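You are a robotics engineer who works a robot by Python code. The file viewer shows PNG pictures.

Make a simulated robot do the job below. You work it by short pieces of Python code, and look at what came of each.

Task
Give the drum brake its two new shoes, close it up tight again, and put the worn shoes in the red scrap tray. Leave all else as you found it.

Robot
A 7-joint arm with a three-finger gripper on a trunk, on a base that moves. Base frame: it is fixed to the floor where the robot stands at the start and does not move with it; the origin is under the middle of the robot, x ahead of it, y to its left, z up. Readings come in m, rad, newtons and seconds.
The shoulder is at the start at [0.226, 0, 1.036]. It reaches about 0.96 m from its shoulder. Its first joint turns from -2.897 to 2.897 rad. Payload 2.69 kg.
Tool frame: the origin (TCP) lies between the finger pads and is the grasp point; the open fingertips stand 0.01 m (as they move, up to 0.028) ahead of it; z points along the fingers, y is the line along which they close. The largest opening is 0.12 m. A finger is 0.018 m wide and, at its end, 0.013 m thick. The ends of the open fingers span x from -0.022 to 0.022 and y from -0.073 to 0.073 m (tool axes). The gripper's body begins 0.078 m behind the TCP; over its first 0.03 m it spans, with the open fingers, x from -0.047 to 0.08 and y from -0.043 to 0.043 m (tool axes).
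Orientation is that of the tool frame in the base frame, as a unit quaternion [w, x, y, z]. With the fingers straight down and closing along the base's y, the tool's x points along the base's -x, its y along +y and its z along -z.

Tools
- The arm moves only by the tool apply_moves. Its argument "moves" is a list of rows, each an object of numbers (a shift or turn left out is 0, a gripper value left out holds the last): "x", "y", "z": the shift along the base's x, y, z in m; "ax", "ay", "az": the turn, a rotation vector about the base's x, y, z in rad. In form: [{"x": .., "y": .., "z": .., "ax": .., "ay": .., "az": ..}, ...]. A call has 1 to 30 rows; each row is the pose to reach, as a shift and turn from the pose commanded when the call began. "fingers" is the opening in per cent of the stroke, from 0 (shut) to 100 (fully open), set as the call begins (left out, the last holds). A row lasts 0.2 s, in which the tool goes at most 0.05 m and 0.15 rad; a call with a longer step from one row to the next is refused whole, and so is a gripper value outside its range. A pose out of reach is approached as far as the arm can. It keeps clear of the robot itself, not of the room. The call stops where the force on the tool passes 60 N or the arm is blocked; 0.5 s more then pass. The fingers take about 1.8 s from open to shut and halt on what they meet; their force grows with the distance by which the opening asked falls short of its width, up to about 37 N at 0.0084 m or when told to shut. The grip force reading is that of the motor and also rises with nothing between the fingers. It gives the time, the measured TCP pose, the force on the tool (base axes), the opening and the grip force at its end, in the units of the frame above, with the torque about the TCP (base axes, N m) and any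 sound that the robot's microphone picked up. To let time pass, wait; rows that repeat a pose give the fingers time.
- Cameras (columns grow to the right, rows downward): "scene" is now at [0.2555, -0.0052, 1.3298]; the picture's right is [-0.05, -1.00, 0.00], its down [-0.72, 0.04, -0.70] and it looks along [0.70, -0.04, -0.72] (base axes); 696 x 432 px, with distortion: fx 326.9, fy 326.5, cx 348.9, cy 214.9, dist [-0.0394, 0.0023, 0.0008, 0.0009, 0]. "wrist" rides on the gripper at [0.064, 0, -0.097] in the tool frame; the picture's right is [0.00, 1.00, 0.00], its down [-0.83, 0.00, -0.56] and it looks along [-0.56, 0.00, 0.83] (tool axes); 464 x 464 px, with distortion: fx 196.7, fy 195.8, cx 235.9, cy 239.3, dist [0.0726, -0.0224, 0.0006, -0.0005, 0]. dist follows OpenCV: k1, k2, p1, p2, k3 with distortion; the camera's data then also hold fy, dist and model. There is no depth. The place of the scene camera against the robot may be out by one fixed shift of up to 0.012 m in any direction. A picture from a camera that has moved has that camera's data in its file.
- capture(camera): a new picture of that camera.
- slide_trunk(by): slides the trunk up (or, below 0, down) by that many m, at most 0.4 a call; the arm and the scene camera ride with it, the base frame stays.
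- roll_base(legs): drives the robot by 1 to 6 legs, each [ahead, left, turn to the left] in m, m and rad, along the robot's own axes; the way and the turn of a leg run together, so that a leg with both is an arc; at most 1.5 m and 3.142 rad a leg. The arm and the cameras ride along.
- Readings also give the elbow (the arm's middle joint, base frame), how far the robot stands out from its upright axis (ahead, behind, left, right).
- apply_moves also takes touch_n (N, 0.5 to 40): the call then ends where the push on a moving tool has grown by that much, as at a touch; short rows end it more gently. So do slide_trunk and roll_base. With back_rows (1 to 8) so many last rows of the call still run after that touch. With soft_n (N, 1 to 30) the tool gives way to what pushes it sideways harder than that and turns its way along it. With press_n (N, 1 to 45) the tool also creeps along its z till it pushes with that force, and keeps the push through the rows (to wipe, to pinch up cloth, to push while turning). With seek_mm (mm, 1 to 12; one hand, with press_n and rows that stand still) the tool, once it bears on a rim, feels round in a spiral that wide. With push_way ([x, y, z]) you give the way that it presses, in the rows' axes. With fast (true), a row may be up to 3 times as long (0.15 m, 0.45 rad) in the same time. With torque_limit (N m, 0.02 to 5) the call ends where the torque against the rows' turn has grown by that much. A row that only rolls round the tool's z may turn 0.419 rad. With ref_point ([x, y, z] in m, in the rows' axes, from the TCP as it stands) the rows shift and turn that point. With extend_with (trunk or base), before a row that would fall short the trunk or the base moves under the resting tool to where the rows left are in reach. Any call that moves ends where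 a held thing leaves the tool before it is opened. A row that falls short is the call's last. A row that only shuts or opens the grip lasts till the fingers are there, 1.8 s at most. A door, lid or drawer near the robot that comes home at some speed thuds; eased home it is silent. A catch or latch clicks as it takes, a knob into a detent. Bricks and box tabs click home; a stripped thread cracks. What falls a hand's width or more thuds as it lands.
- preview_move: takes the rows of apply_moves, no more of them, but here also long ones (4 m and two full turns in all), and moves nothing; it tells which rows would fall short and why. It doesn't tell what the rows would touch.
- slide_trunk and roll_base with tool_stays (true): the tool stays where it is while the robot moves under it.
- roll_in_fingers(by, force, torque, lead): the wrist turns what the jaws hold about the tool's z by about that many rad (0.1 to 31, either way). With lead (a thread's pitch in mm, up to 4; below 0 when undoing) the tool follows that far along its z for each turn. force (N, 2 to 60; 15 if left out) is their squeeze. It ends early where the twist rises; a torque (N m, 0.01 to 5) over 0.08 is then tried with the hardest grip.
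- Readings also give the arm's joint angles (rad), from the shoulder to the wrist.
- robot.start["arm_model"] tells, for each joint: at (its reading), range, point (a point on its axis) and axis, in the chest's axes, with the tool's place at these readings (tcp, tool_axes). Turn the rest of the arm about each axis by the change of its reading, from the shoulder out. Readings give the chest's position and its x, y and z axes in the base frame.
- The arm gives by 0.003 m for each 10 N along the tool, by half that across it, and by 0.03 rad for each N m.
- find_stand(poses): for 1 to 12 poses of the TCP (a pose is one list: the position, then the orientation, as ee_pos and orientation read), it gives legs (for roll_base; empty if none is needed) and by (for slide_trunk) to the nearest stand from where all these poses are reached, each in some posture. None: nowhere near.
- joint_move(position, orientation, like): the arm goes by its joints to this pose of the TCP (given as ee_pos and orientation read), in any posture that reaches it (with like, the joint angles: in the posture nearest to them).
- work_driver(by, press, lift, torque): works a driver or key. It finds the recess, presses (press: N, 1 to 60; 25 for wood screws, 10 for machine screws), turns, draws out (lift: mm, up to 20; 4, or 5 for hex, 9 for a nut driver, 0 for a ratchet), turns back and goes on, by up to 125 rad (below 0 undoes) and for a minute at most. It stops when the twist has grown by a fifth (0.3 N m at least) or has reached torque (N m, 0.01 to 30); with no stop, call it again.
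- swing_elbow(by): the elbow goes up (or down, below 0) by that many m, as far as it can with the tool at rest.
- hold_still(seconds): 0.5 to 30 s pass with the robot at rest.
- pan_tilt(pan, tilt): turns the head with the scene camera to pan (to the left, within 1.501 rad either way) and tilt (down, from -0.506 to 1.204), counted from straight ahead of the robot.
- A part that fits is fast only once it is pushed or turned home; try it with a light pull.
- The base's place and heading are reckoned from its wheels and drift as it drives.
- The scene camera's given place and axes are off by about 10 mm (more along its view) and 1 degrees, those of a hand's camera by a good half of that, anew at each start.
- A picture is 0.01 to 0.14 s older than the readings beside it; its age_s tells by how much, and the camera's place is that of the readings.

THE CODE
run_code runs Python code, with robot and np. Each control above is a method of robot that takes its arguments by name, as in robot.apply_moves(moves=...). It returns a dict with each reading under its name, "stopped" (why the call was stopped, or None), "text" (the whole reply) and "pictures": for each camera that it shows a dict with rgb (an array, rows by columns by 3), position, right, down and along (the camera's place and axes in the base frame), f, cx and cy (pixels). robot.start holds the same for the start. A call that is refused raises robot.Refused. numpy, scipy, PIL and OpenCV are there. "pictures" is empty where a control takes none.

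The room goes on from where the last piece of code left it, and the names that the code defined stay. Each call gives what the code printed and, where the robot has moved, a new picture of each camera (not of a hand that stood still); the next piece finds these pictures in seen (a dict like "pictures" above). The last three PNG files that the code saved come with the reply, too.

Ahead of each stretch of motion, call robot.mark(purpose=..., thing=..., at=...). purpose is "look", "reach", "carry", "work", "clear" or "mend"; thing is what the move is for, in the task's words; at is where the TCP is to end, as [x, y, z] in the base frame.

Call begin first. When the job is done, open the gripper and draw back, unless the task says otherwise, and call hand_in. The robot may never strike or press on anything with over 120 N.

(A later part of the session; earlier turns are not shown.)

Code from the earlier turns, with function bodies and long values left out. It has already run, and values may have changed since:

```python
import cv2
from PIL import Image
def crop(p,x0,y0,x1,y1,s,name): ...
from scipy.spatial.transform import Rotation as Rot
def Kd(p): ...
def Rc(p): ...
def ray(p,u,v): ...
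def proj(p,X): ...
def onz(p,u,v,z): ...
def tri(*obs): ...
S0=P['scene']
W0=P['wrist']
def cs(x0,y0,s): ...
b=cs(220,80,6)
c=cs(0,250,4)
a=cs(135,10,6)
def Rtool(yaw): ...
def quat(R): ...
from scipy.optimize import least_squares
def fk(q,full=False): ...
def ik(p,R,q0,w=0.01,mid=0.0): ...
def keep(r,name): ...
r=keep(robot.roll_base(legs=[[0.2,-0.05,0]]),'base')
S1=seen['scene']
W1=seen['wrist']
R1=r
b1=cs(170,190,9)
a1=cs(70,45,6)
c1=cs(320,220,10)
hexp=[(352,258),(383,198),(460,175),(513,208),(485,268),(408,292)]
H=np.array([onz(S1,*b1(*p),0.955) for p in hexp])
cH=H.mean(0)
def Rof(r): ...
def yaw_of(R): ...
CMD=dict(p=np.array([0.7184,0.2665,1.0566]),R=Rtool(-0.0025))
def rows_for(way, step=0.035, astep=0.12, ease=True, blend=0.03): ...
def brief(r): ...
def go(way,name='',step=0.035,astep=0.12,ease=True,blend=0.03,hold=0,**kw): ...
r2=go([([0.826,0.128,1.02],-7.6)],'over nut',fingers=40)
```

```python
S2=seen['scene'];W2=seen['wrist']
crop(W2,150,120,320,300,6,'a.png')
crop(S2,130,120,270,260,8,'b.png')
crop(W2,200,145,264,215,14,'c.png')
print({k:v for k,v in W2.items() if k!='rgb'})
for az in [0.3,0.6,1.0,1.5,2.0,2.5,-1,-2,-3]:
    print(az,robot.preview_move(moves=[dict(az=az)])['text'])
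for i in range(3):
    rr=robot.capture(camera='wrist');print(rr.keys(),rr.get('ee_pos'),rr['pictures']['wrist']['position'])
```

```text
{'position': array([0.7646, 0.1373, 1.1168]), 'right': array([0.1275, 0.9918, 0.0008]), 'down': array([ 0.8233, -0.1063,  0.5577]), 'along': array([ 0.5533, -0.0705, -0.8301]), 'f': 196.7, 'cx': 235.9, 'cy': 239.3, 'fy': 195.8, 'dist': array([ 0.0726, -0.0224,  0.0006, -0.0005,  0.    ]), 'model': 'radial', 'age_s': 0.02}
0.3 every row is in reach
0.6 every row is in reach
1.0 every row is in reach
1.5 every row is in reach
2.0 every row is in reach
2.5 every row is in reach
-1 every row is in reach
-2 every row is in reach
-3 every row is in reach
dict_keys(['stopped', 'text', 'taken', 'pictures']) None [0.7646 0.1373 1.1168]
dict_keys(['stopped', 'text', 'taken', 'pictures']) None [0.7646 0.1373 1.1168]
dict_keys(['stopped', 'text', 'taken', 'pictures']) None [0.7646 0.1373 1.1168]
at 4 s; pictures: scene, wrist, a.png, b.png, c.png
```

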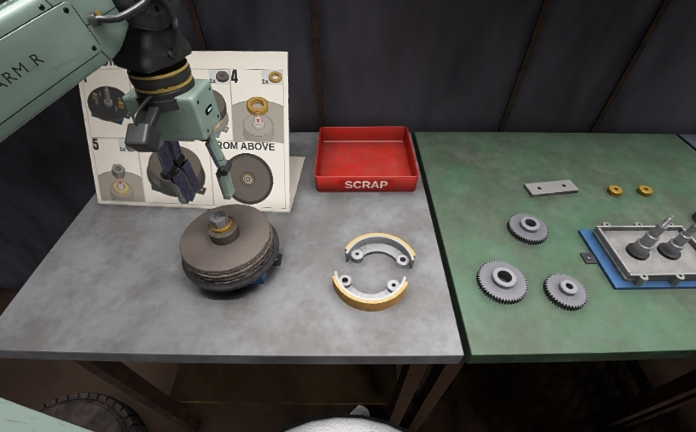

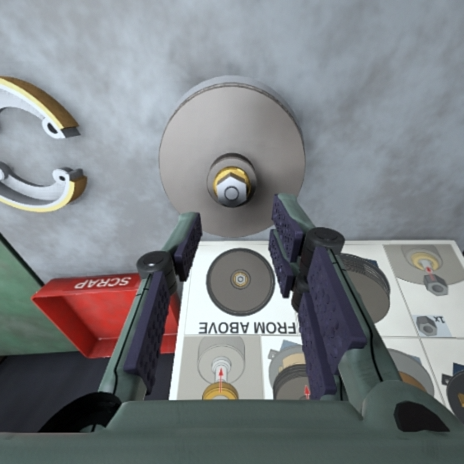

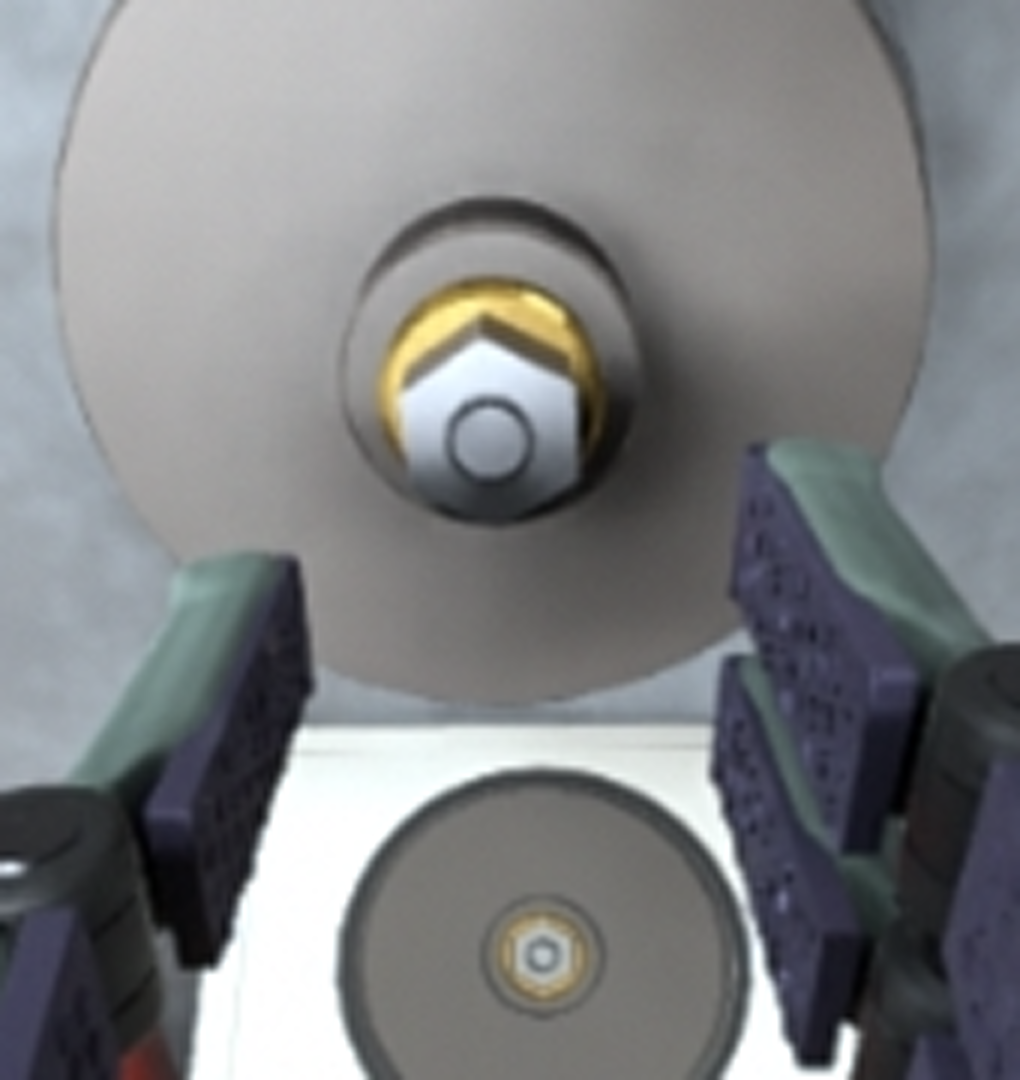

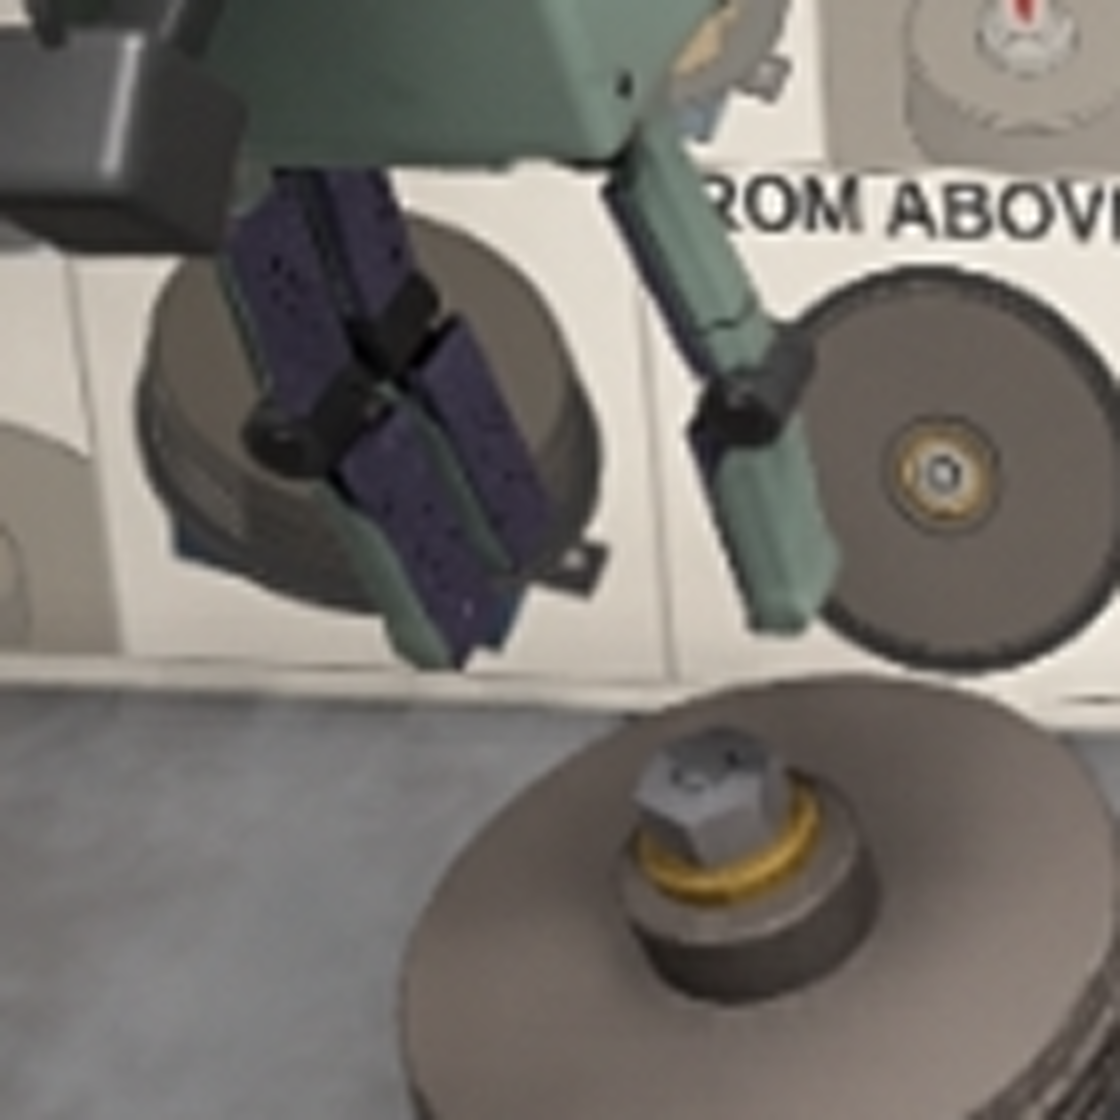

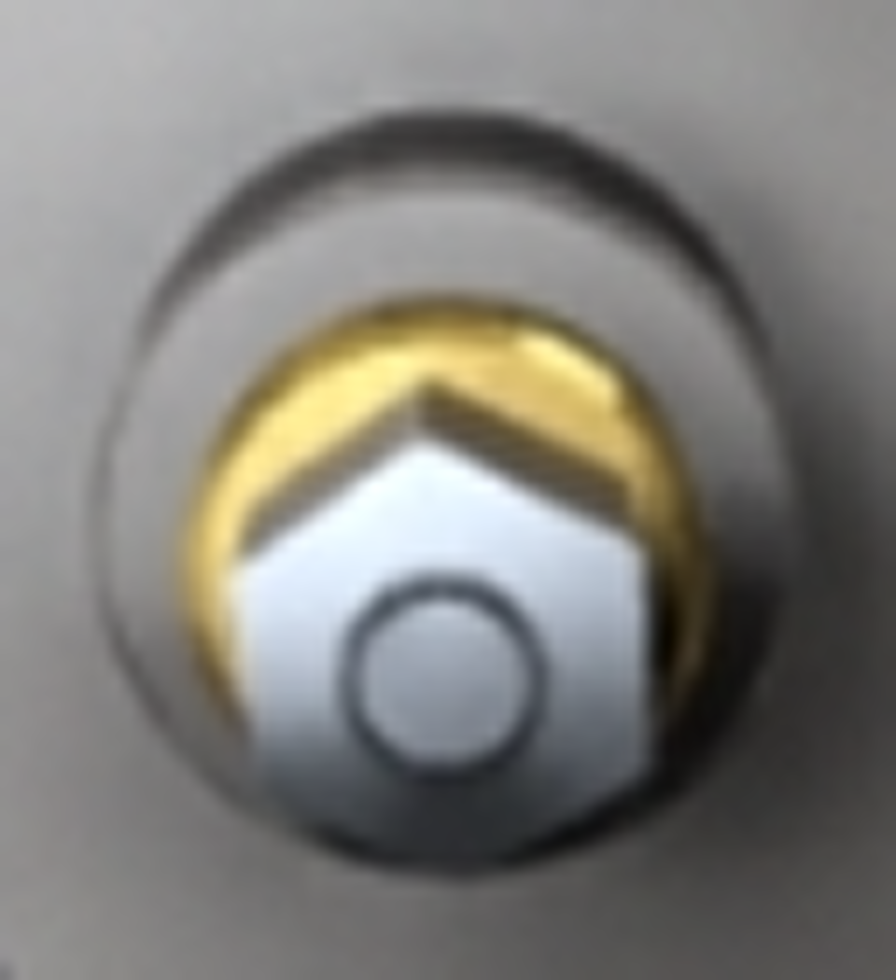

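```python
def gcrop(p,x0,y0,x1,y1,s,pts=None,gamma=1.0,grid=5,lines=None):
    im=p['rgb'] if isinstance(p,dict) else p
    c=cv2.resize(im[y0:y1,x0:x1],None,fx=s,fy=s,interpolation=cv2.INTER_CUBIC)
    if gamma!=1: c=(255*(c/255.)**gamma).astype(np.uint8)
    c=np.ascontiguousarray(c)
    T=lambda u,v:(int(round(((u-x0+.5)*s-.5))),int(round((v-y0+.5)*s-.5)))
    if grid:
        for u in range(-(-x0//grid)*grid,x1,grid):
            for v in range(-(-y0//grid)*grid,y1,grid): cv2.circle(c,T(u,v),1,(0,255,255),-1)
            if u%(2*grid)==0: cv2.putText(c,str(u),(T(u,0)[0]-12,12),0,.4,(255,0,0),1)
        for v in range(-(-y0//(2*grid))*2*grid,y1,2*grid): cv2.putText(c,str(v),(0,T(0,v)[1]+4),0,.4,(255,0,0),1)
    if pts is not None:
        for u,v in pts: cv2.drawMarker(c,T(u,v),(255,0,0),cv2.MARKER_CROSS,9,1)
    if lines is not None:
        for L in lines: cv2.polylines(c,[np.array([T(*q) for q in L],np.int32)],False,(0,255,0),1,cv2.LINE_AA)
    return c
def save(name,*ims):
    h=max(i.shape[0] for i in ims)
    Image.fromarray(np.hstack([np.pad(i,((0,h-i.shape[0]),(0,4),(0,0))) for i in ims])).save(name)
def nomcam(): 
    d=dict(W0);al=np.array([-0.5556,0,0.8314]);al/=np.linalg.norm(al);rt=np.array([0,1.,0])
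    d.update(position=np.array([0.0635,0,-0.097]),right=rt,along=al,down=np.cross(al,rt));return d
NC=nomcam()
def tips(g,z): return np.array([[.009,-g/2,z],[-.009,-g/2,z],[.022,g/2,z],[.004,g/2,z],[-.004,g/2,z],[-.022,g/2,z]])
t0=proj(NC,tips(.12,.01));t2=proj(NC,tips(.0482,.027));print(t0,t2)
save('a.png',gcrop(W1,110,210,160,270,12,t0,.6),gcrop(W1,315,195,365,275,12,t0,.6))
save('b.png',gcrop(W2,175,200,215,250,14,t2,.6),gcrop(W2,258,185,298,260,14,t2,.6))
for rr,w in [(robot.start,W0),(R1,W1),(r2,W2)]:
    Ri=Rof(rr).inv();print(Ri.apply(w['position']-rr['ee_pos']),Ri.apply(w['along']),Ri.apply(w['right']))
```

```text
[[135.1034 215.6944]
 [143.1876 240.5976]
 [343.4432 194.8155]
 [334.1489 223.0557]
 [330.5737 234.0952]
 [323.5135 256.2408]] [[200.1919 204.5298]
 [202.7558 227.5066]
 [273.7378 185.5469]
 [270.8275 211.276 ]
 [269.6933 221.4706]
 [267.428  242.1557]]
[ 0.0621 -0.0007 -0.0963] [-0.5556  0.0015  0.8314] [0.0039 1.     0.0009]
[ 0.0628 -0.0013 -0.0987] [-0.5551  0.0019  0.8318] [ 0.0007  1.     -0.0018]
[ 0.0642 -0.0009 -0.0969] [-0.5562  0.0012  0.8311] [0.0042 1.     0.0013]
at 4 s; pictures: a.png, b.png
```

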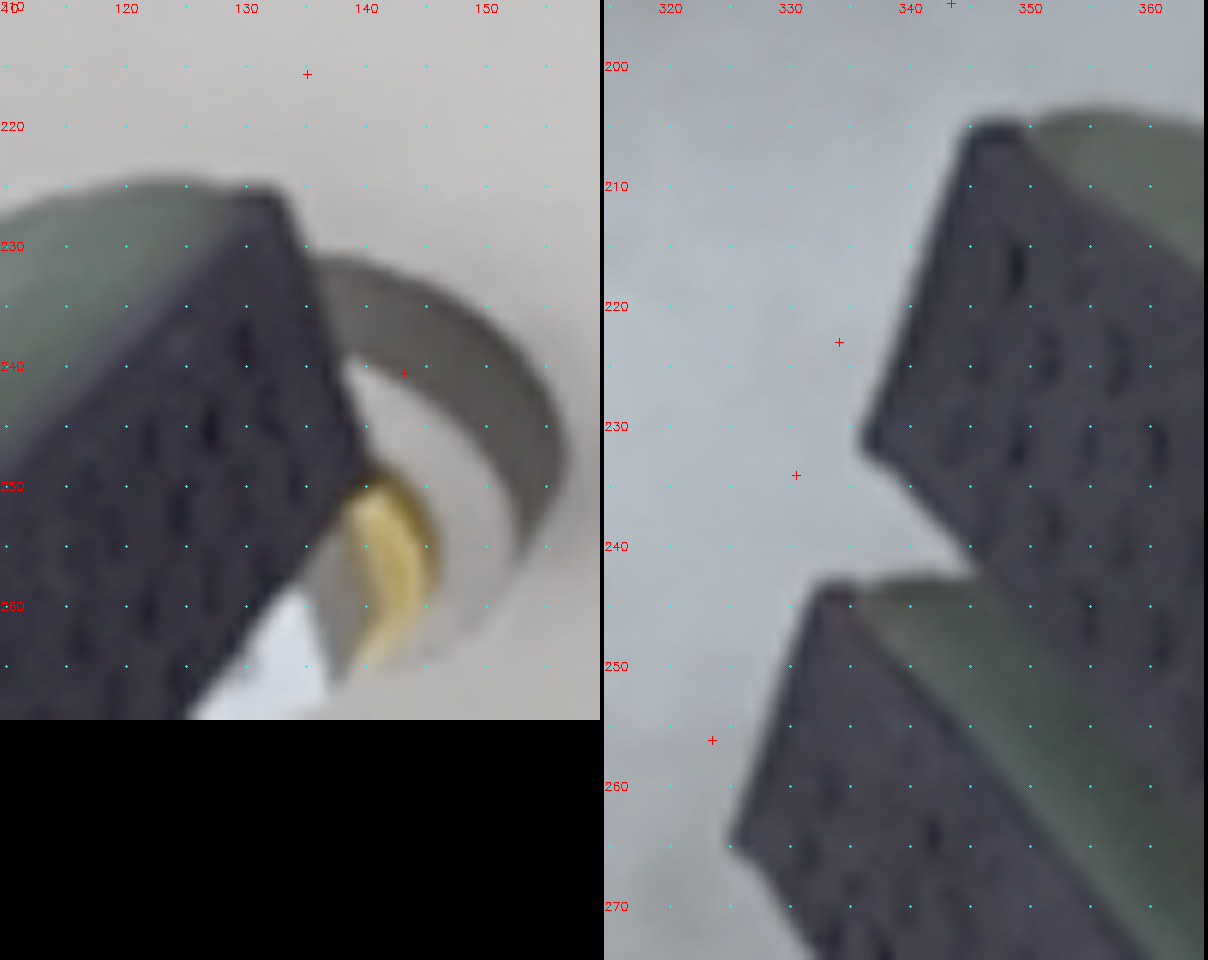

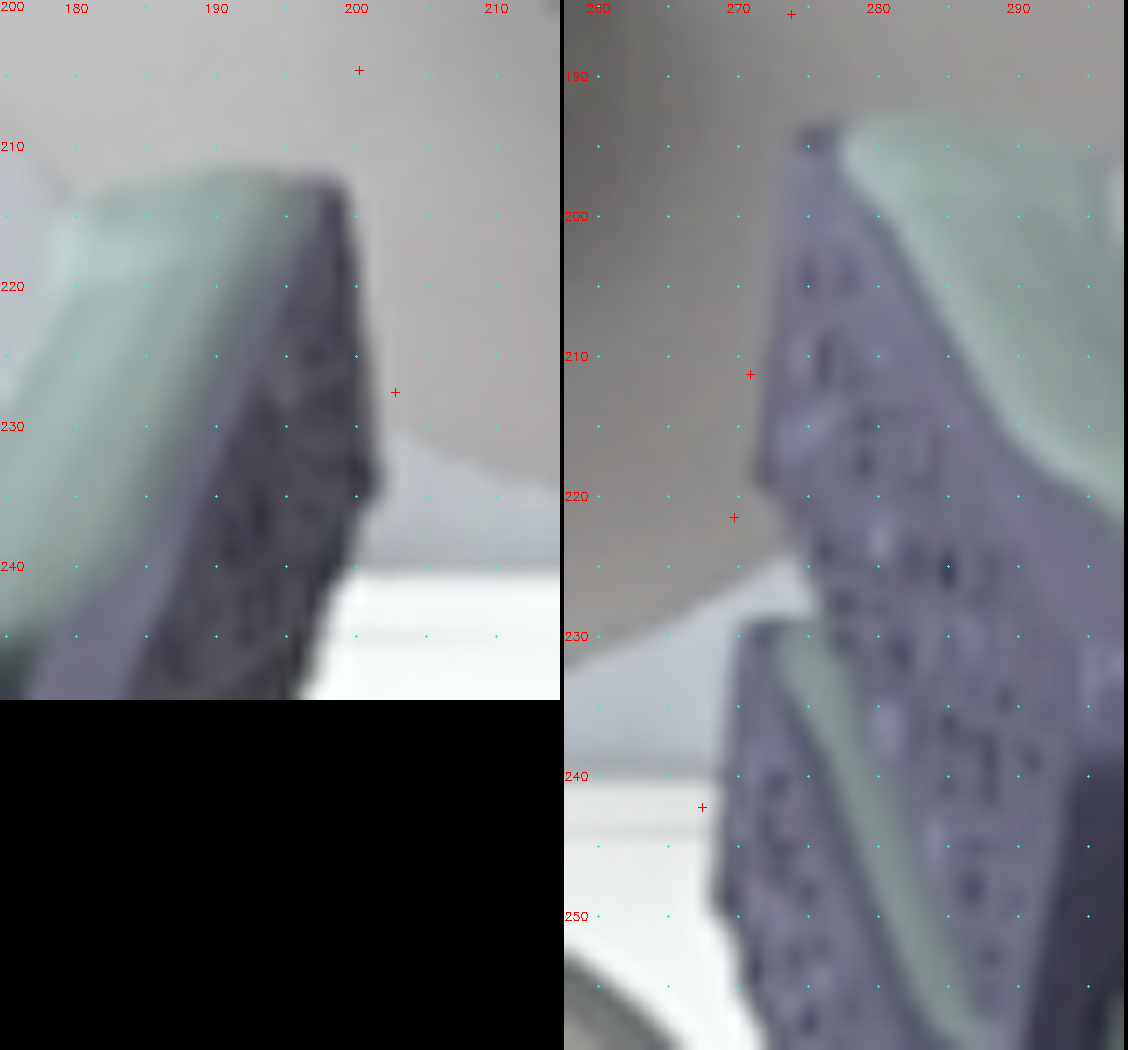

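```python
save('a.png',gcrop(W2,20,100,100,210,8),gcrop(W2,20,265,110,365,7))
save('b.png',gcrop(W2,400,235,464,345,7),gcrop(W1,140,280,330,370,5))
save('c.png',gcrop(S1,310,120,425,200,7),gcrop(W0,0,335,50,385,8))
```

```text
at 4 s; pictures: a.png, b.png, c.png
```

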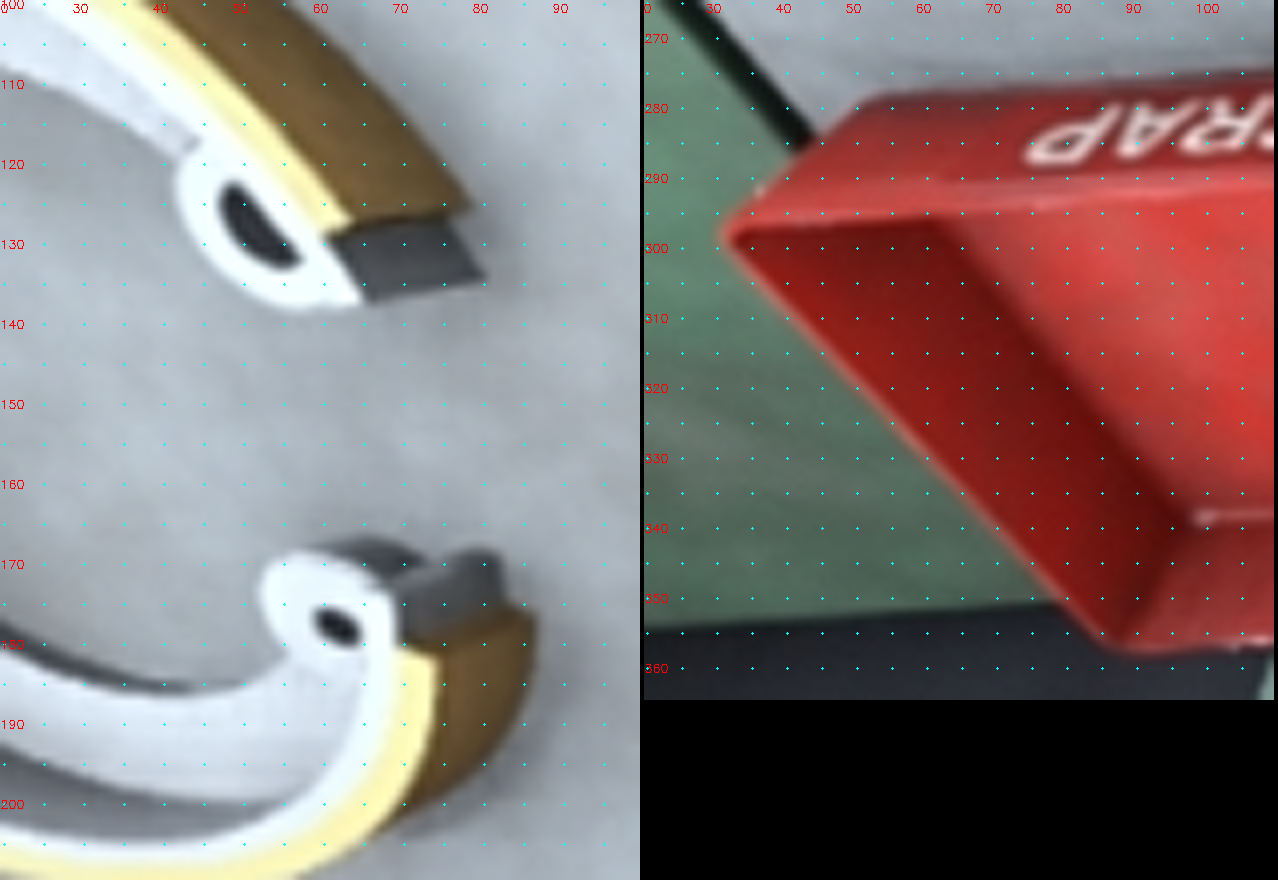

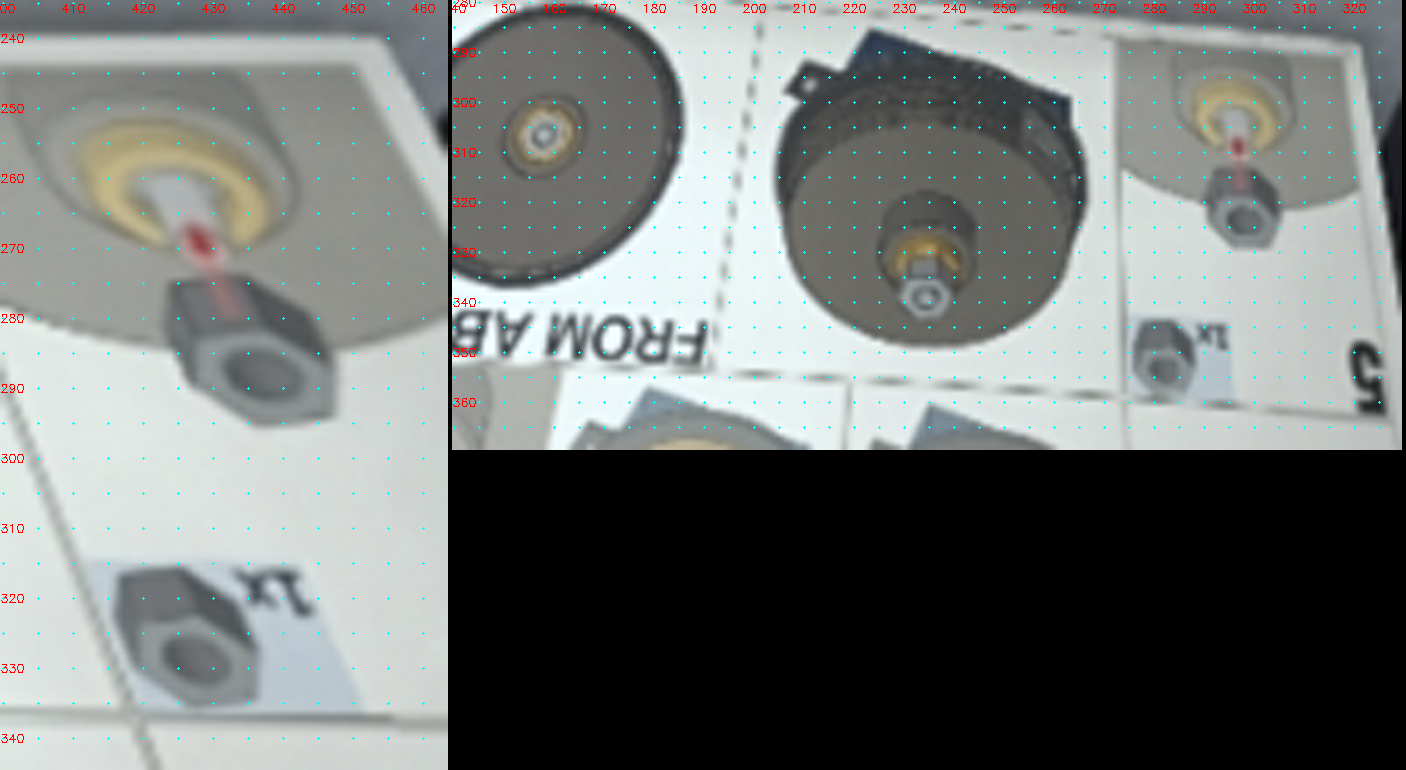

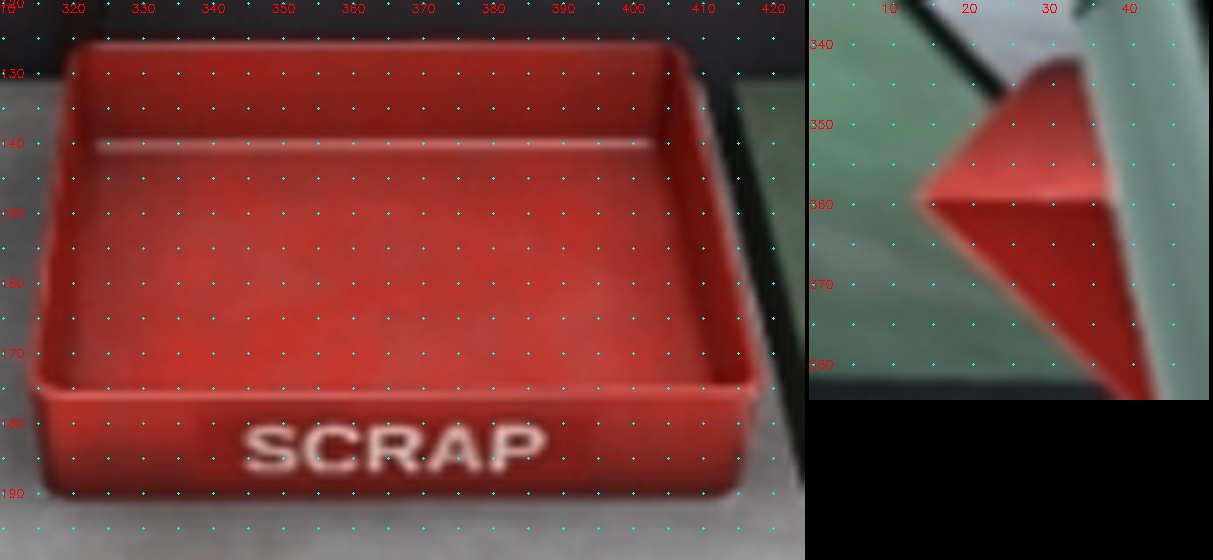

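```python
def fkpose(r):
    p,R=fk(np.array(r['joint angles']));A=np.array(r['chest axes']).T
    return A@p+r['chest position'],Rot.from_matrix(A@R)
for rr in (robot.start,R1,r2): print(fkpose(rr)[0]-rr['ee_pos'])
NOMp=np.array([0.0635,-0.0005,-0.097]);NOMR=Rc(NC)
NOMR=Rot.from_matrix(np.mean([Rof(rr).inv().as_matrix()@Rc(w) for rr,w in [(robot.start,W0),(R1,W1),(r2,W2)]],0)).as_matrix()
def toolpose(r,w):
    Rw=Rot.from_matrix(Rc(w)@NOMR.T);R=Rot.concatenate([Rw,Rof(r)]).mean()
    pw=w['position']-R.apply(NOMp)
    return (pw+np.array(r['ee_pos']))/2,R
VIEWS={'W0':(W0,toolpose(robot.start,W0),0),'W1':(W1,toolpose(R1,W1),1),'W2':(W2,toolpose(r2,W2),1),'S0':(S0,None,0),'S1':(S1,None,1)}
w2a=cs(150,120,6);w2c=cs(200,145,14);s2b=cs(130,120,8)
OBS={'nut':dict(S0=b(287,372),S1=b1(433,233),W0=c(520,397),W2=w2c(443,679)),
 'fa':dict(S0=a(887,690),S1=a1(1067,802),W0=c(613,443),W1=(157.9,306.4),W2=w2a(543,956)),
 'n5':dict(S0=a(236,643),S1=a1(286,738),W0=c(1059,491),W1=(297.9,323.5),W2=(437.2,287.9)),
 'n5i':dict(S0=a(306,514),S1=a1(360,584),W1=(281.9,353.4),W2=(427.5,328.8)),
 'red5':dict(S0=a(244,714),S1=a1(299,819),W0=c(1057,438),W1=(296.7,308.8),W2=(428.1,269.2)),
 'n6':dict(S0=a(518,566),S1=a1(620,646),W0=c(851,548),W1=(234.4,338.9)),
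 'tFL':dict(S0=(74,244),W0=(331.3,245.3),W1=(417,120.5)),
 'tFR':dict(S0=(459,245),S1=(464,354)),
 'hFs':dict(S0=b(925,596),S1=c1(371,332),W2=(61.6,177.7)),
 'hNb':dict(S0=b(873,694),S1=c1(250,594)),'hNs':dict(S0=b(1104,714),S1=c1(737,644)),'hFb':dict(S0=b(1145,618),S1=c1(828,387)),
 'trayFR':dict(S0=b(1217,269),S1=(417.6,175),W0=(13.5,359.5),W2=(31.5,297.5)),
 'ctr':dict(S0=a(1102,50),S1=a1(1308,35)),'ctl':dict(S0=a(42,52),S1=a1(23,35)),'cbr':dict(S0=a(1090,862),S1=a1(1322,998))}
TIPO=np.array([(133.4,225.0),(141.3,248.7),(344.7,204.3),(335.6,232.0),(332.1,243.0),(324.8,265.0)])
TIP2=np.array([(199.3,212.2),(202.0,235.0),(273.9,193.6),(271.0,219.3),(269.9,229.0),(267.8,249.6)])
def mk(p,pos,R):
    d=dict(p);d.update(position=pos,right=R[:,0],down=R[:,1],along=R[:,2]);return d
def wcam(w,tp,x):
    p,R=tp; return mk(w,p+R.apply(NOMp+x[:3]),R.as_matrix()@Rot.from_rotvec(x[3:6]).as_matrix()@NOMR)
def scam(s,x):
    return mk(s,s['position']+Rc(s)@x[:3],Rc(s)@Rot.from_rotvec(x[3:6]).as_matrix())
ID=(np.zeros(3),Rot.identity())
def BA():
    global XW,XS,PT,CAM,ZT
    wn=[k for k in VIEWS if k[0]=='W'];pn=list(OBS)
    def cams(x):
        C={};TP={}
        for k,(p,tp,st) in VIEWS.items():
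            if k[0]=='W':
                e=x[20+6*wn.index(k):][:6];TP[k]=(tp[0]+e[:3],Rot.from_rotvec(e[3:])*tp[1]);cc=wcam(p,TP[k],x[:6])
            else: cc=scam(p,x[6:12])
            if st==0:
                Rz=Rot.from_euler('z',x[14]).as_matrix();cc=mk(cc,Rz@cc['position']+[x[12],x[13],0],Rz@Rc(cc))
            C[k]=cc
        return C,TP
    def f(x):
        C,TP=cams(x);X=x[20+6*len(wn):].reshape(-1,3);res=[x[:3]/.004,x[3:6]/.008,x[6:9]/.01,x[9:12]/.015,x[12:14]/.004,[x[14]/.006],[(x[15]-.01)/.0004,(x[16]-.027)/.002,x[17]/.001,x[18],x[19]]]
        e=x[20:20+6*len(wn)].reshape(-1,6);res+=[(e[:,:3]/.0006).ravel(),(e[:,3:]/.0015).ravel()]
        for k in C:
            ii=[i for i,n in enumerate(pn) if k in OBS[n]]
            if ii: res.append(((proj(C[k],X[ii])-np.array([OBS[pn[i]][k] for i in ii]))/.35).ravel())
        T=wcam(W0,ID,x[:6])
        res+=[((proj(T,tips(.12+x[17],x[15]))-TIPO)/.5).ravel(),((proj(T,tips(.0482+x[17],x[16]))-TIP2)/.5).ravel()]
        tw=TP['W2'][1].apply(tips(.0482,x[16]))+TP['W2'][0]
        res.append(((proj(C['S1'],tw[[2,5]])-np.array([s2b(460,669),s2b(556,528)]))/.7).ravel())
        return np.concatenate(res)
    x0=np.zeros(20+6*len(wn));x0[15]=.01;x0[16]=.027;C,_=cams(x0)
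    x0=np.r_[x0,np.concatenate([tri(*[(C[k],*uv) for k,uv in OBS[n].items()])[0] for n in pn])]
    s=least_squares(f,x0,x_scale=.001,loss='soft_l1',f_scale=2);x=s.x;sd=np.sqrt(np.diag(np.linalg.inv(s.jac.T@s.jac)))
    XW=x[:6];XS=x[6:12];CAM,_=cams(x);PT=dict(zip(pn,x[20+6*len(wn):].reshape(-1,3)))
    print('cost',2*s.cost,len(s.fun)-len(x),'XW',XW,sd[:6],'XS',XS,'base',x[12:15],'tips',x[15:18],sd[15:18]);print(x[20:20+6*len(wn)].reshape(-1,6))
    for i,n in enumerate(pn): print(n,PT[n],sd[20+6*len(wn)+3*i:][:3],{k:(proj(CAM[k],PT[n])[0]-uv).round(1).tolist() for k,uv in OBS[n].items()})
    print(s.fun[-28:].round(1))
BA()
```

```text
[ 0.0007  0.0002 -0.0006]
[ 0.0006 -0.0003  0.0014]
[-0.0018 -0.0017  0.0002]
cost 50.99335969646299 82 XW [ 0.0036  0.0002  0.0043 -0.0022  0.001   0.0001] [0.0004 0.0006 0.0006 0.0039 0.0028 0.0026] XS [ 0.0009  0.0101  0.0108 -0.0028 -0.0024  0.002 ] base [ 0.0016 -0.001  -0.0013] tips [0.0099 0.0272 0.0002] [0.0004 0.0005 0.0004]
[[ 0.0003  0.      0.0001  0.0019  0.0006 -0.0002]
 [ 0.      0.0002 -0.0002  0.     -0.0001  0.0013]
 [-0.0003 -0.0003  0.0002 -0.0019 -0.0005 -0.0006]]
nut [0.8206 0.1266 0.952 ] [0.0009 0.0007 0.0013] {'S0': [-0.4, 0.2], 'S1': [0.1, 0.2], 'W0': [-0.2, 0.1], 'W2': [0.0, 0.1]}
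fa [0.9744 0.117  0.8998] [0.0018 0.0011 0.0017] {'S0': [0.2, 0.1], 'S1': [-0.0, 0.0], 'W0': [0.0, 0.4], 'W1': [0.2, 0.1], 'W2': [-0.1, -0.2]}
n5 [1.0151 0.3916 0.9099] [0.0022 0.0016 0.0019] {'S0': [-0.2, 0.2], 'S1': [0.0, 0.1], 'W0': [-0.4, -0.3], 'W1': [0.1, 0.3], 'W2': [0.0, 0.2]}
n5i [1.0368 0.3528 0.9556] [0.0024 0.0015 0.0018] {'S0': [-0.1, -0.2], 'S1': [0.1, 0.2], 'W1': [0.0, -0.0], 'W2': [0.0, 0.1]}
red5 [1.0017 0.3933 0.8855] [0.0021 0.0016 0.002 ] {'S0': [-0.3, -0.1], 'S1': [0.1, -0.1], 'W0': [-0.1, -0.3], 'W1': [-0.0, 0.2], 'W2': [-0.0, -0.1]}
n6 [1.0165 0.2644 0.94  ] [0.0022 0.0011 0.0017] {'S0': [0.4, -0.5], 'S1': [-0.1, 0.2], 'W0': [0.2, 0.3], 'W1': [0.0, -0.4]}
tFL [0.6711 0.5035 0.8381] [0.0011 0.0021 0.0024] {'S0': [0.0, 0.1], 'W0': [0.3, 0.3], 'W1': [-0.1, -0.1]}
tFR [ 0.6323 -0.2348  0.8337] [0.0025 0.0028 0.0042] {'S0': [0.3, -0.0], 'S1': [-0.2, 0.0]}
hFs [ 0.812  -0.0906  0.8526] [0.0013 0.0019 0.0021] {'S0': [-0.1, 0.1], 'S1': [-0.0, 0.1], 'W2': [-0.1, 0.1]}
hNb [ 0.7579 -0.0667  0.8546] [0.0028 0.0017 0.0038] {'S0': [0.0, 0.0], 'S1': [-0.0, -0.0]}
hNs [ 0.7445 -0.1456  0.8534] [0.0029 0.0022 0.004 ] {'S0': [0.1, 0.0], 'S1': [-0.1, -0.0]}
hFb [ 0.7963 -0.1696  0.8518] [0.0035 0.0024 0.0042] {'S0': [0.0, 0.0], 'S1': [-0.0, -0.0]}
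trayFR [ 0.986  -0.2312  0.8819] [0.0024 0.003  0.0024] {'S0': [-0.4, -0.1], 'S1': [0.2, -0.0], 'W0': [0.3, -0.3], 'W2': [-0.2, 0.1]}
ctr [1.0796 0.0178 1.1049] [0.009  0.0016 0.0031] {'S0': [0.1, 0.1], 'S1': [-0.1, -0.1]}
ctl [1.1368 0.4369 1.1038] [0.0066 0.0042 0.0025] {'S0': [0.1, 0.1], 'S1': [-0.1, -0.1]}
cbr [0.9436 0.039  0.8336] [0.005  0.0017 0.0046] {'S0': [0.2, 0.1], 'S1': [-0.1, -0.1]}
[-0.4 -0.8  0.2  1.   0.6  0.2 -0.3  0.3 -0.7 -0.  -0.6 -0.5  0.4  0.
  0.1 -0.3  0.6  0.1  0.4 -0.7  0.2  0.  -0.3 -0.4  0.5 -1.   0.4 -4.1]
at 4 s; pictures: none, as the robot has not moved
```

```python
def circ(c,r,z,n=60,a0=0,a1=2*np.pi):
    t=np.linspace(a0,a1,n);return np.c_[c[0]+r*np.cos(t),c[1]+r*np.sin(t),np.full(n,z)]
AX=PT['nut'][:2].copy()
H=np.array([onz(CAM['W2'],*w2c(*p),0.952) for p in [(425,437),(652,552),(652,772),(255,792),(226,572)]])
for h in H: print(np.linalg.norm(h[:2]-AX),np.degrees(np.arctan2(*(h[:2]-AX)[::-1]))%60)
print('nut bottom corner',tri((CAM['W2'],*w2c(430,376)),(CAM['S1'],*b1(428,343))),'top',tri((CAM['W2'],*w2c(425,437)),(CAM['S1'],*b1(408,292))))
cl=[(0.017,0.9335),(0.017,0.9295),(0.024,0.927),(0.024,0.905),(0.074,0.905),(0.084,0.868)]
save('a.png',gcrop(S1,170,190,300,300,9,lines=[proj(CAM['S1'],circ(AX,*q)) for q in cl],grid=0))
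save('b.png',gcrop(W2,150,65,320,250,6,lines=[proj(CAM['W2'],circ(AX,*q)) for q in cl],grid=0))
save('c.png',gcrop(W0,90,265,200,360,10,lines=[proj(CAM['W0'],circ(AX,*q)) for q in cl],grid=0))
```

```text
0.01452305146578982 55.9796207605759
0.014645843742277101 54.99838645233831
0.014053911234888673 58.00903346222413
0.013782145799078275 53.90818819909266
0.01436402711678348 55.052365163550235
nut bottom corner (array([0.8058, 0.1277, 0.9405]), [4.10746256090131e-07, 4.107462559039918e-07]) top (array([0.8059, 0.1276, 0.9532]), [0.00016218352994073977, 0.000162183529940892])
at 4 s; pictures: a.png, b.png, c.png
```

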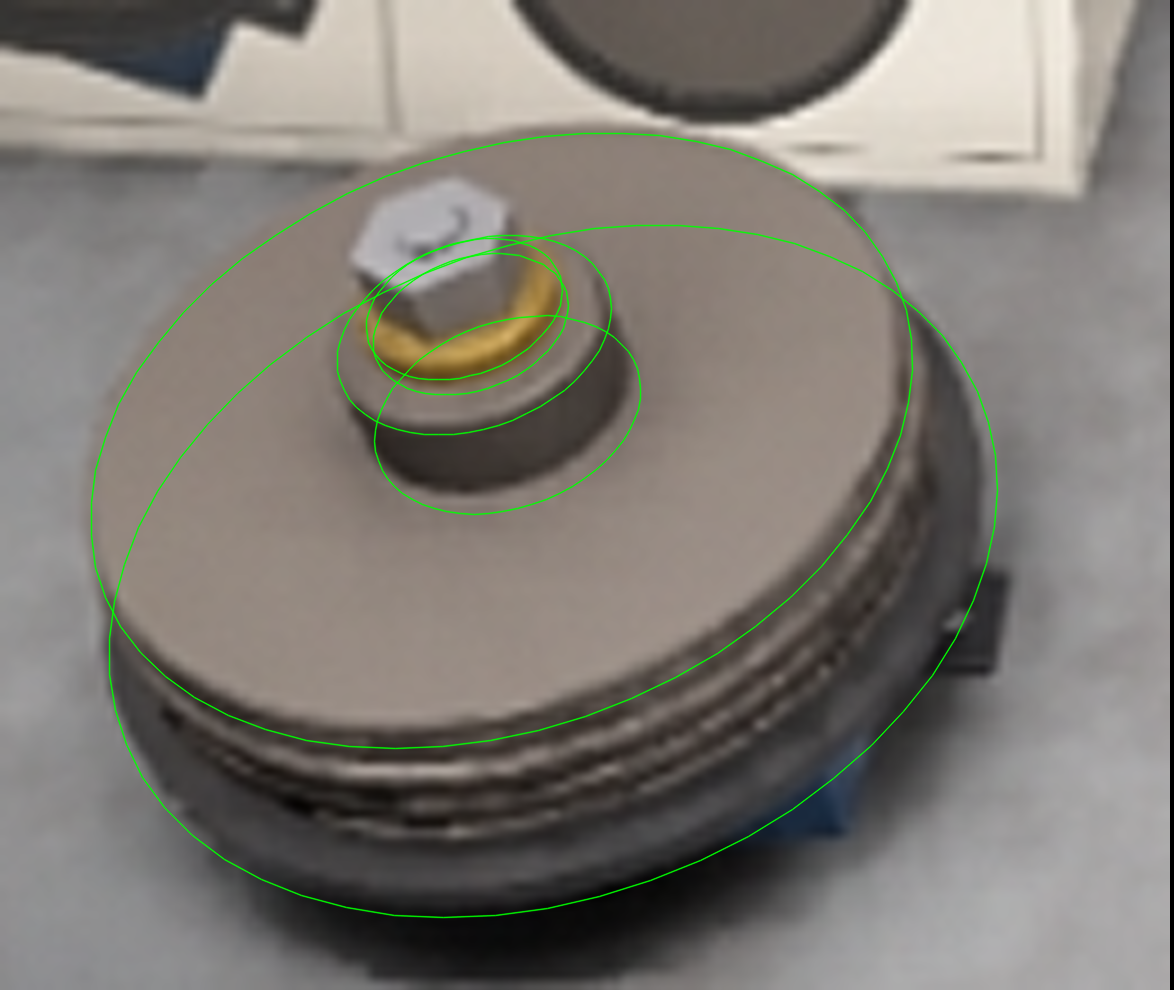

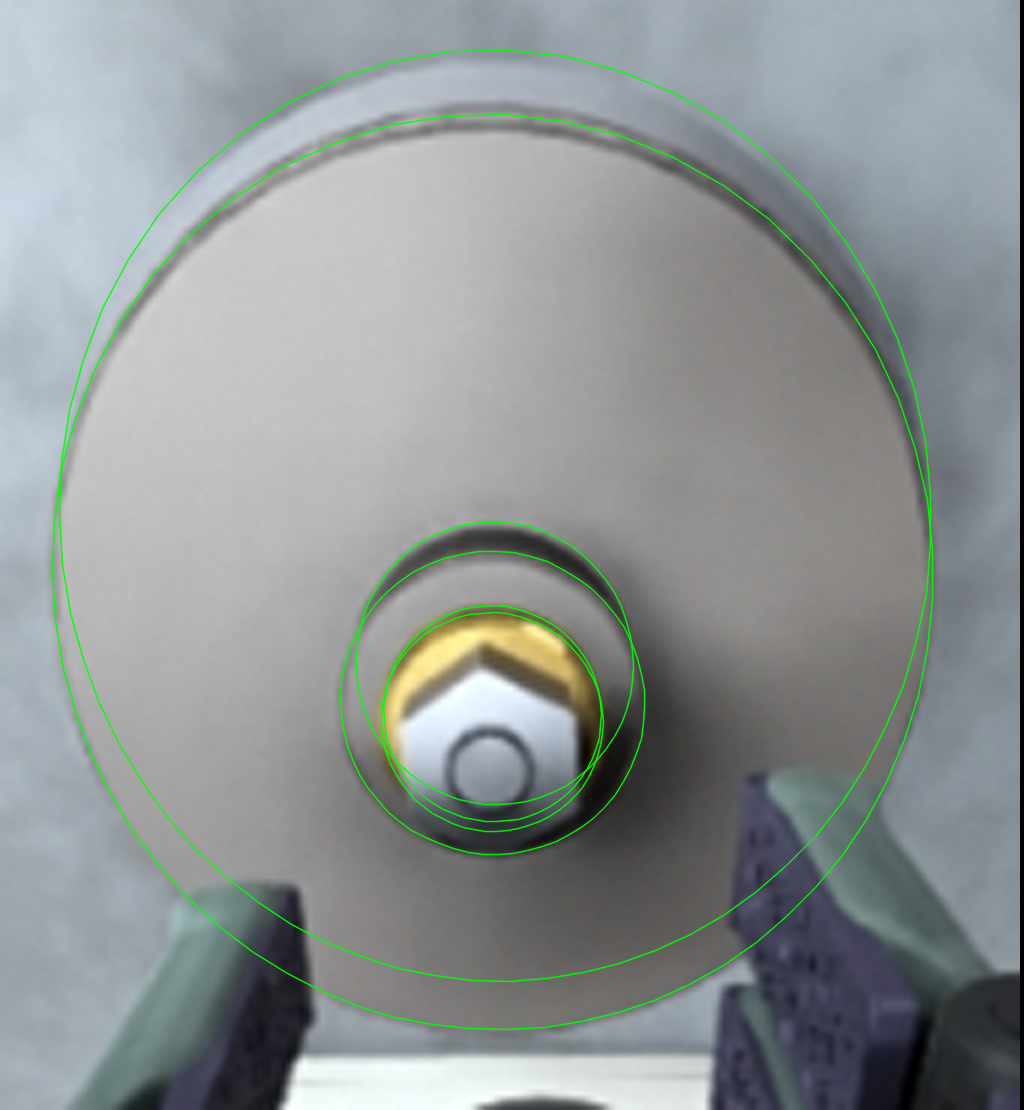

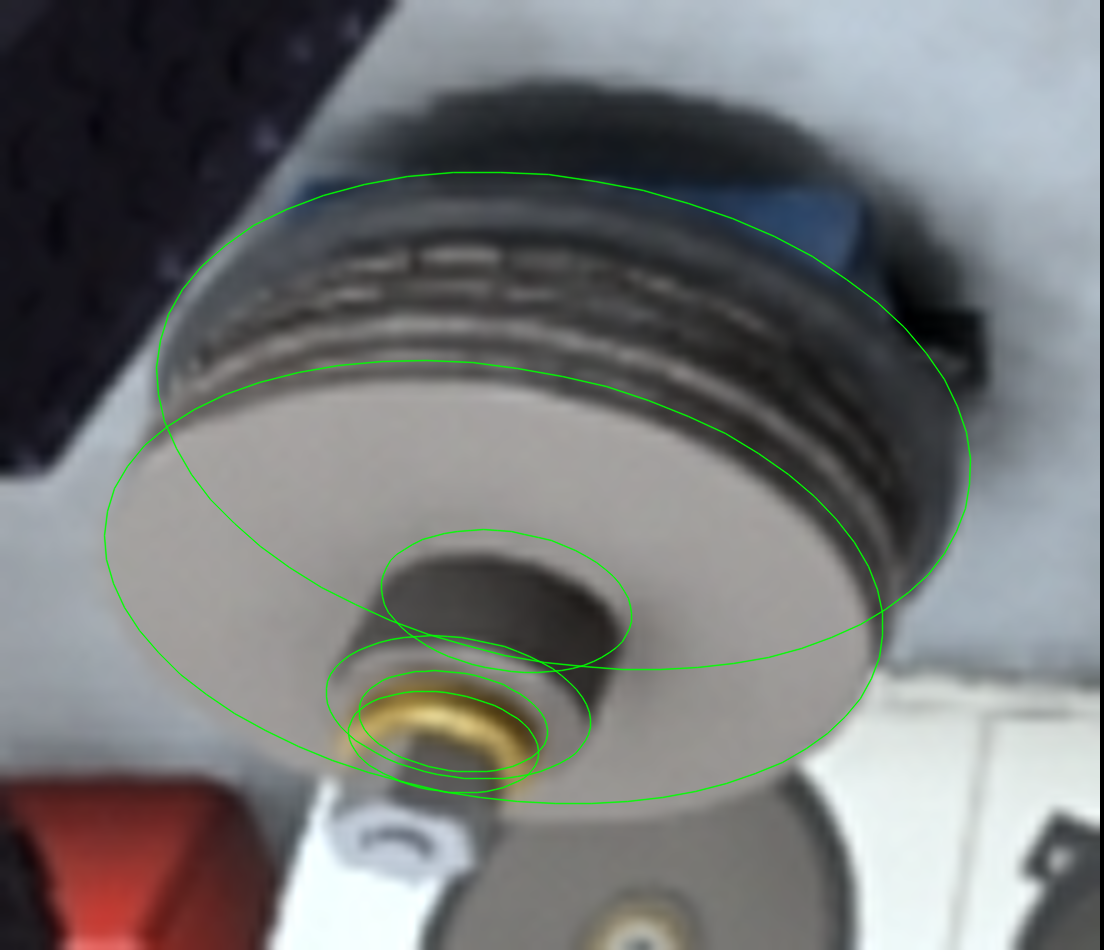

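```python
robot.mark(purpose='reach',thing='drum brake nut',at=[0.820,0.126,0.970])
r3=go([([0.820,0.1258,0.995],-5),([0.820,0.1258,0.970],-5)],'at nut',step=0.02,fingers=32)
def snap(name,r,scene=False):
    w=robot.capture(camera='wrist')['pictures']['wrist'];tp=toolpose(r,w)
    SN[name]=dict(w=w,r=r,tp=tp,cam=wcam(w,tp,XW),cmd=(CMD['p'].copy(),CMD['R']))
    print(name,'ee',np.array(r['ee_pos']),'cam',2*tp[0]-r['ee_pos'],'fk',fkpose(r)[0],'cmd',CMD['p'])
    if scene:
        s=robot.capture(camera='scene')['pictures']['scene'];SN[name]['s']=scam(s,XS)
    return SN[name]['cam']
SN={}
C3=snap('W3',r3,True)
save('a.png',gcrop(C3,190,175,285,265,11))
save('b.png',gcrop(SN['W3']['s'],185,180,255,250,14))
```

```text
t 5.2 pos [0.8219, 0.1259, 0.9709] yaw -5.16 zax [ 0.002 -0.002 -1.   ] F [0.2, 0.0, 0.5] M [-0.02, 0.01, -0.01] gap 0.0379 gf 0.0 q [-1.464, 1.855, 1.304, 1.951, -1.936, -1.702, -0.463] trunk [-0.613, 0.0] stopped None
   >> joints allow a turn about the tool's z of: [3.491, -0.873]
   meas-cmd [1.9 0.1 0.9]
W3 ee [0.8219 0.1259 0.9709] cam [0.8211 0.1257 0.9713] fk [0.8211 0.1259 0.9705] cmd [0.82   0.1258 0.97  ]
at 5 s; pictures: scene, wrist, a.png, b.png
```

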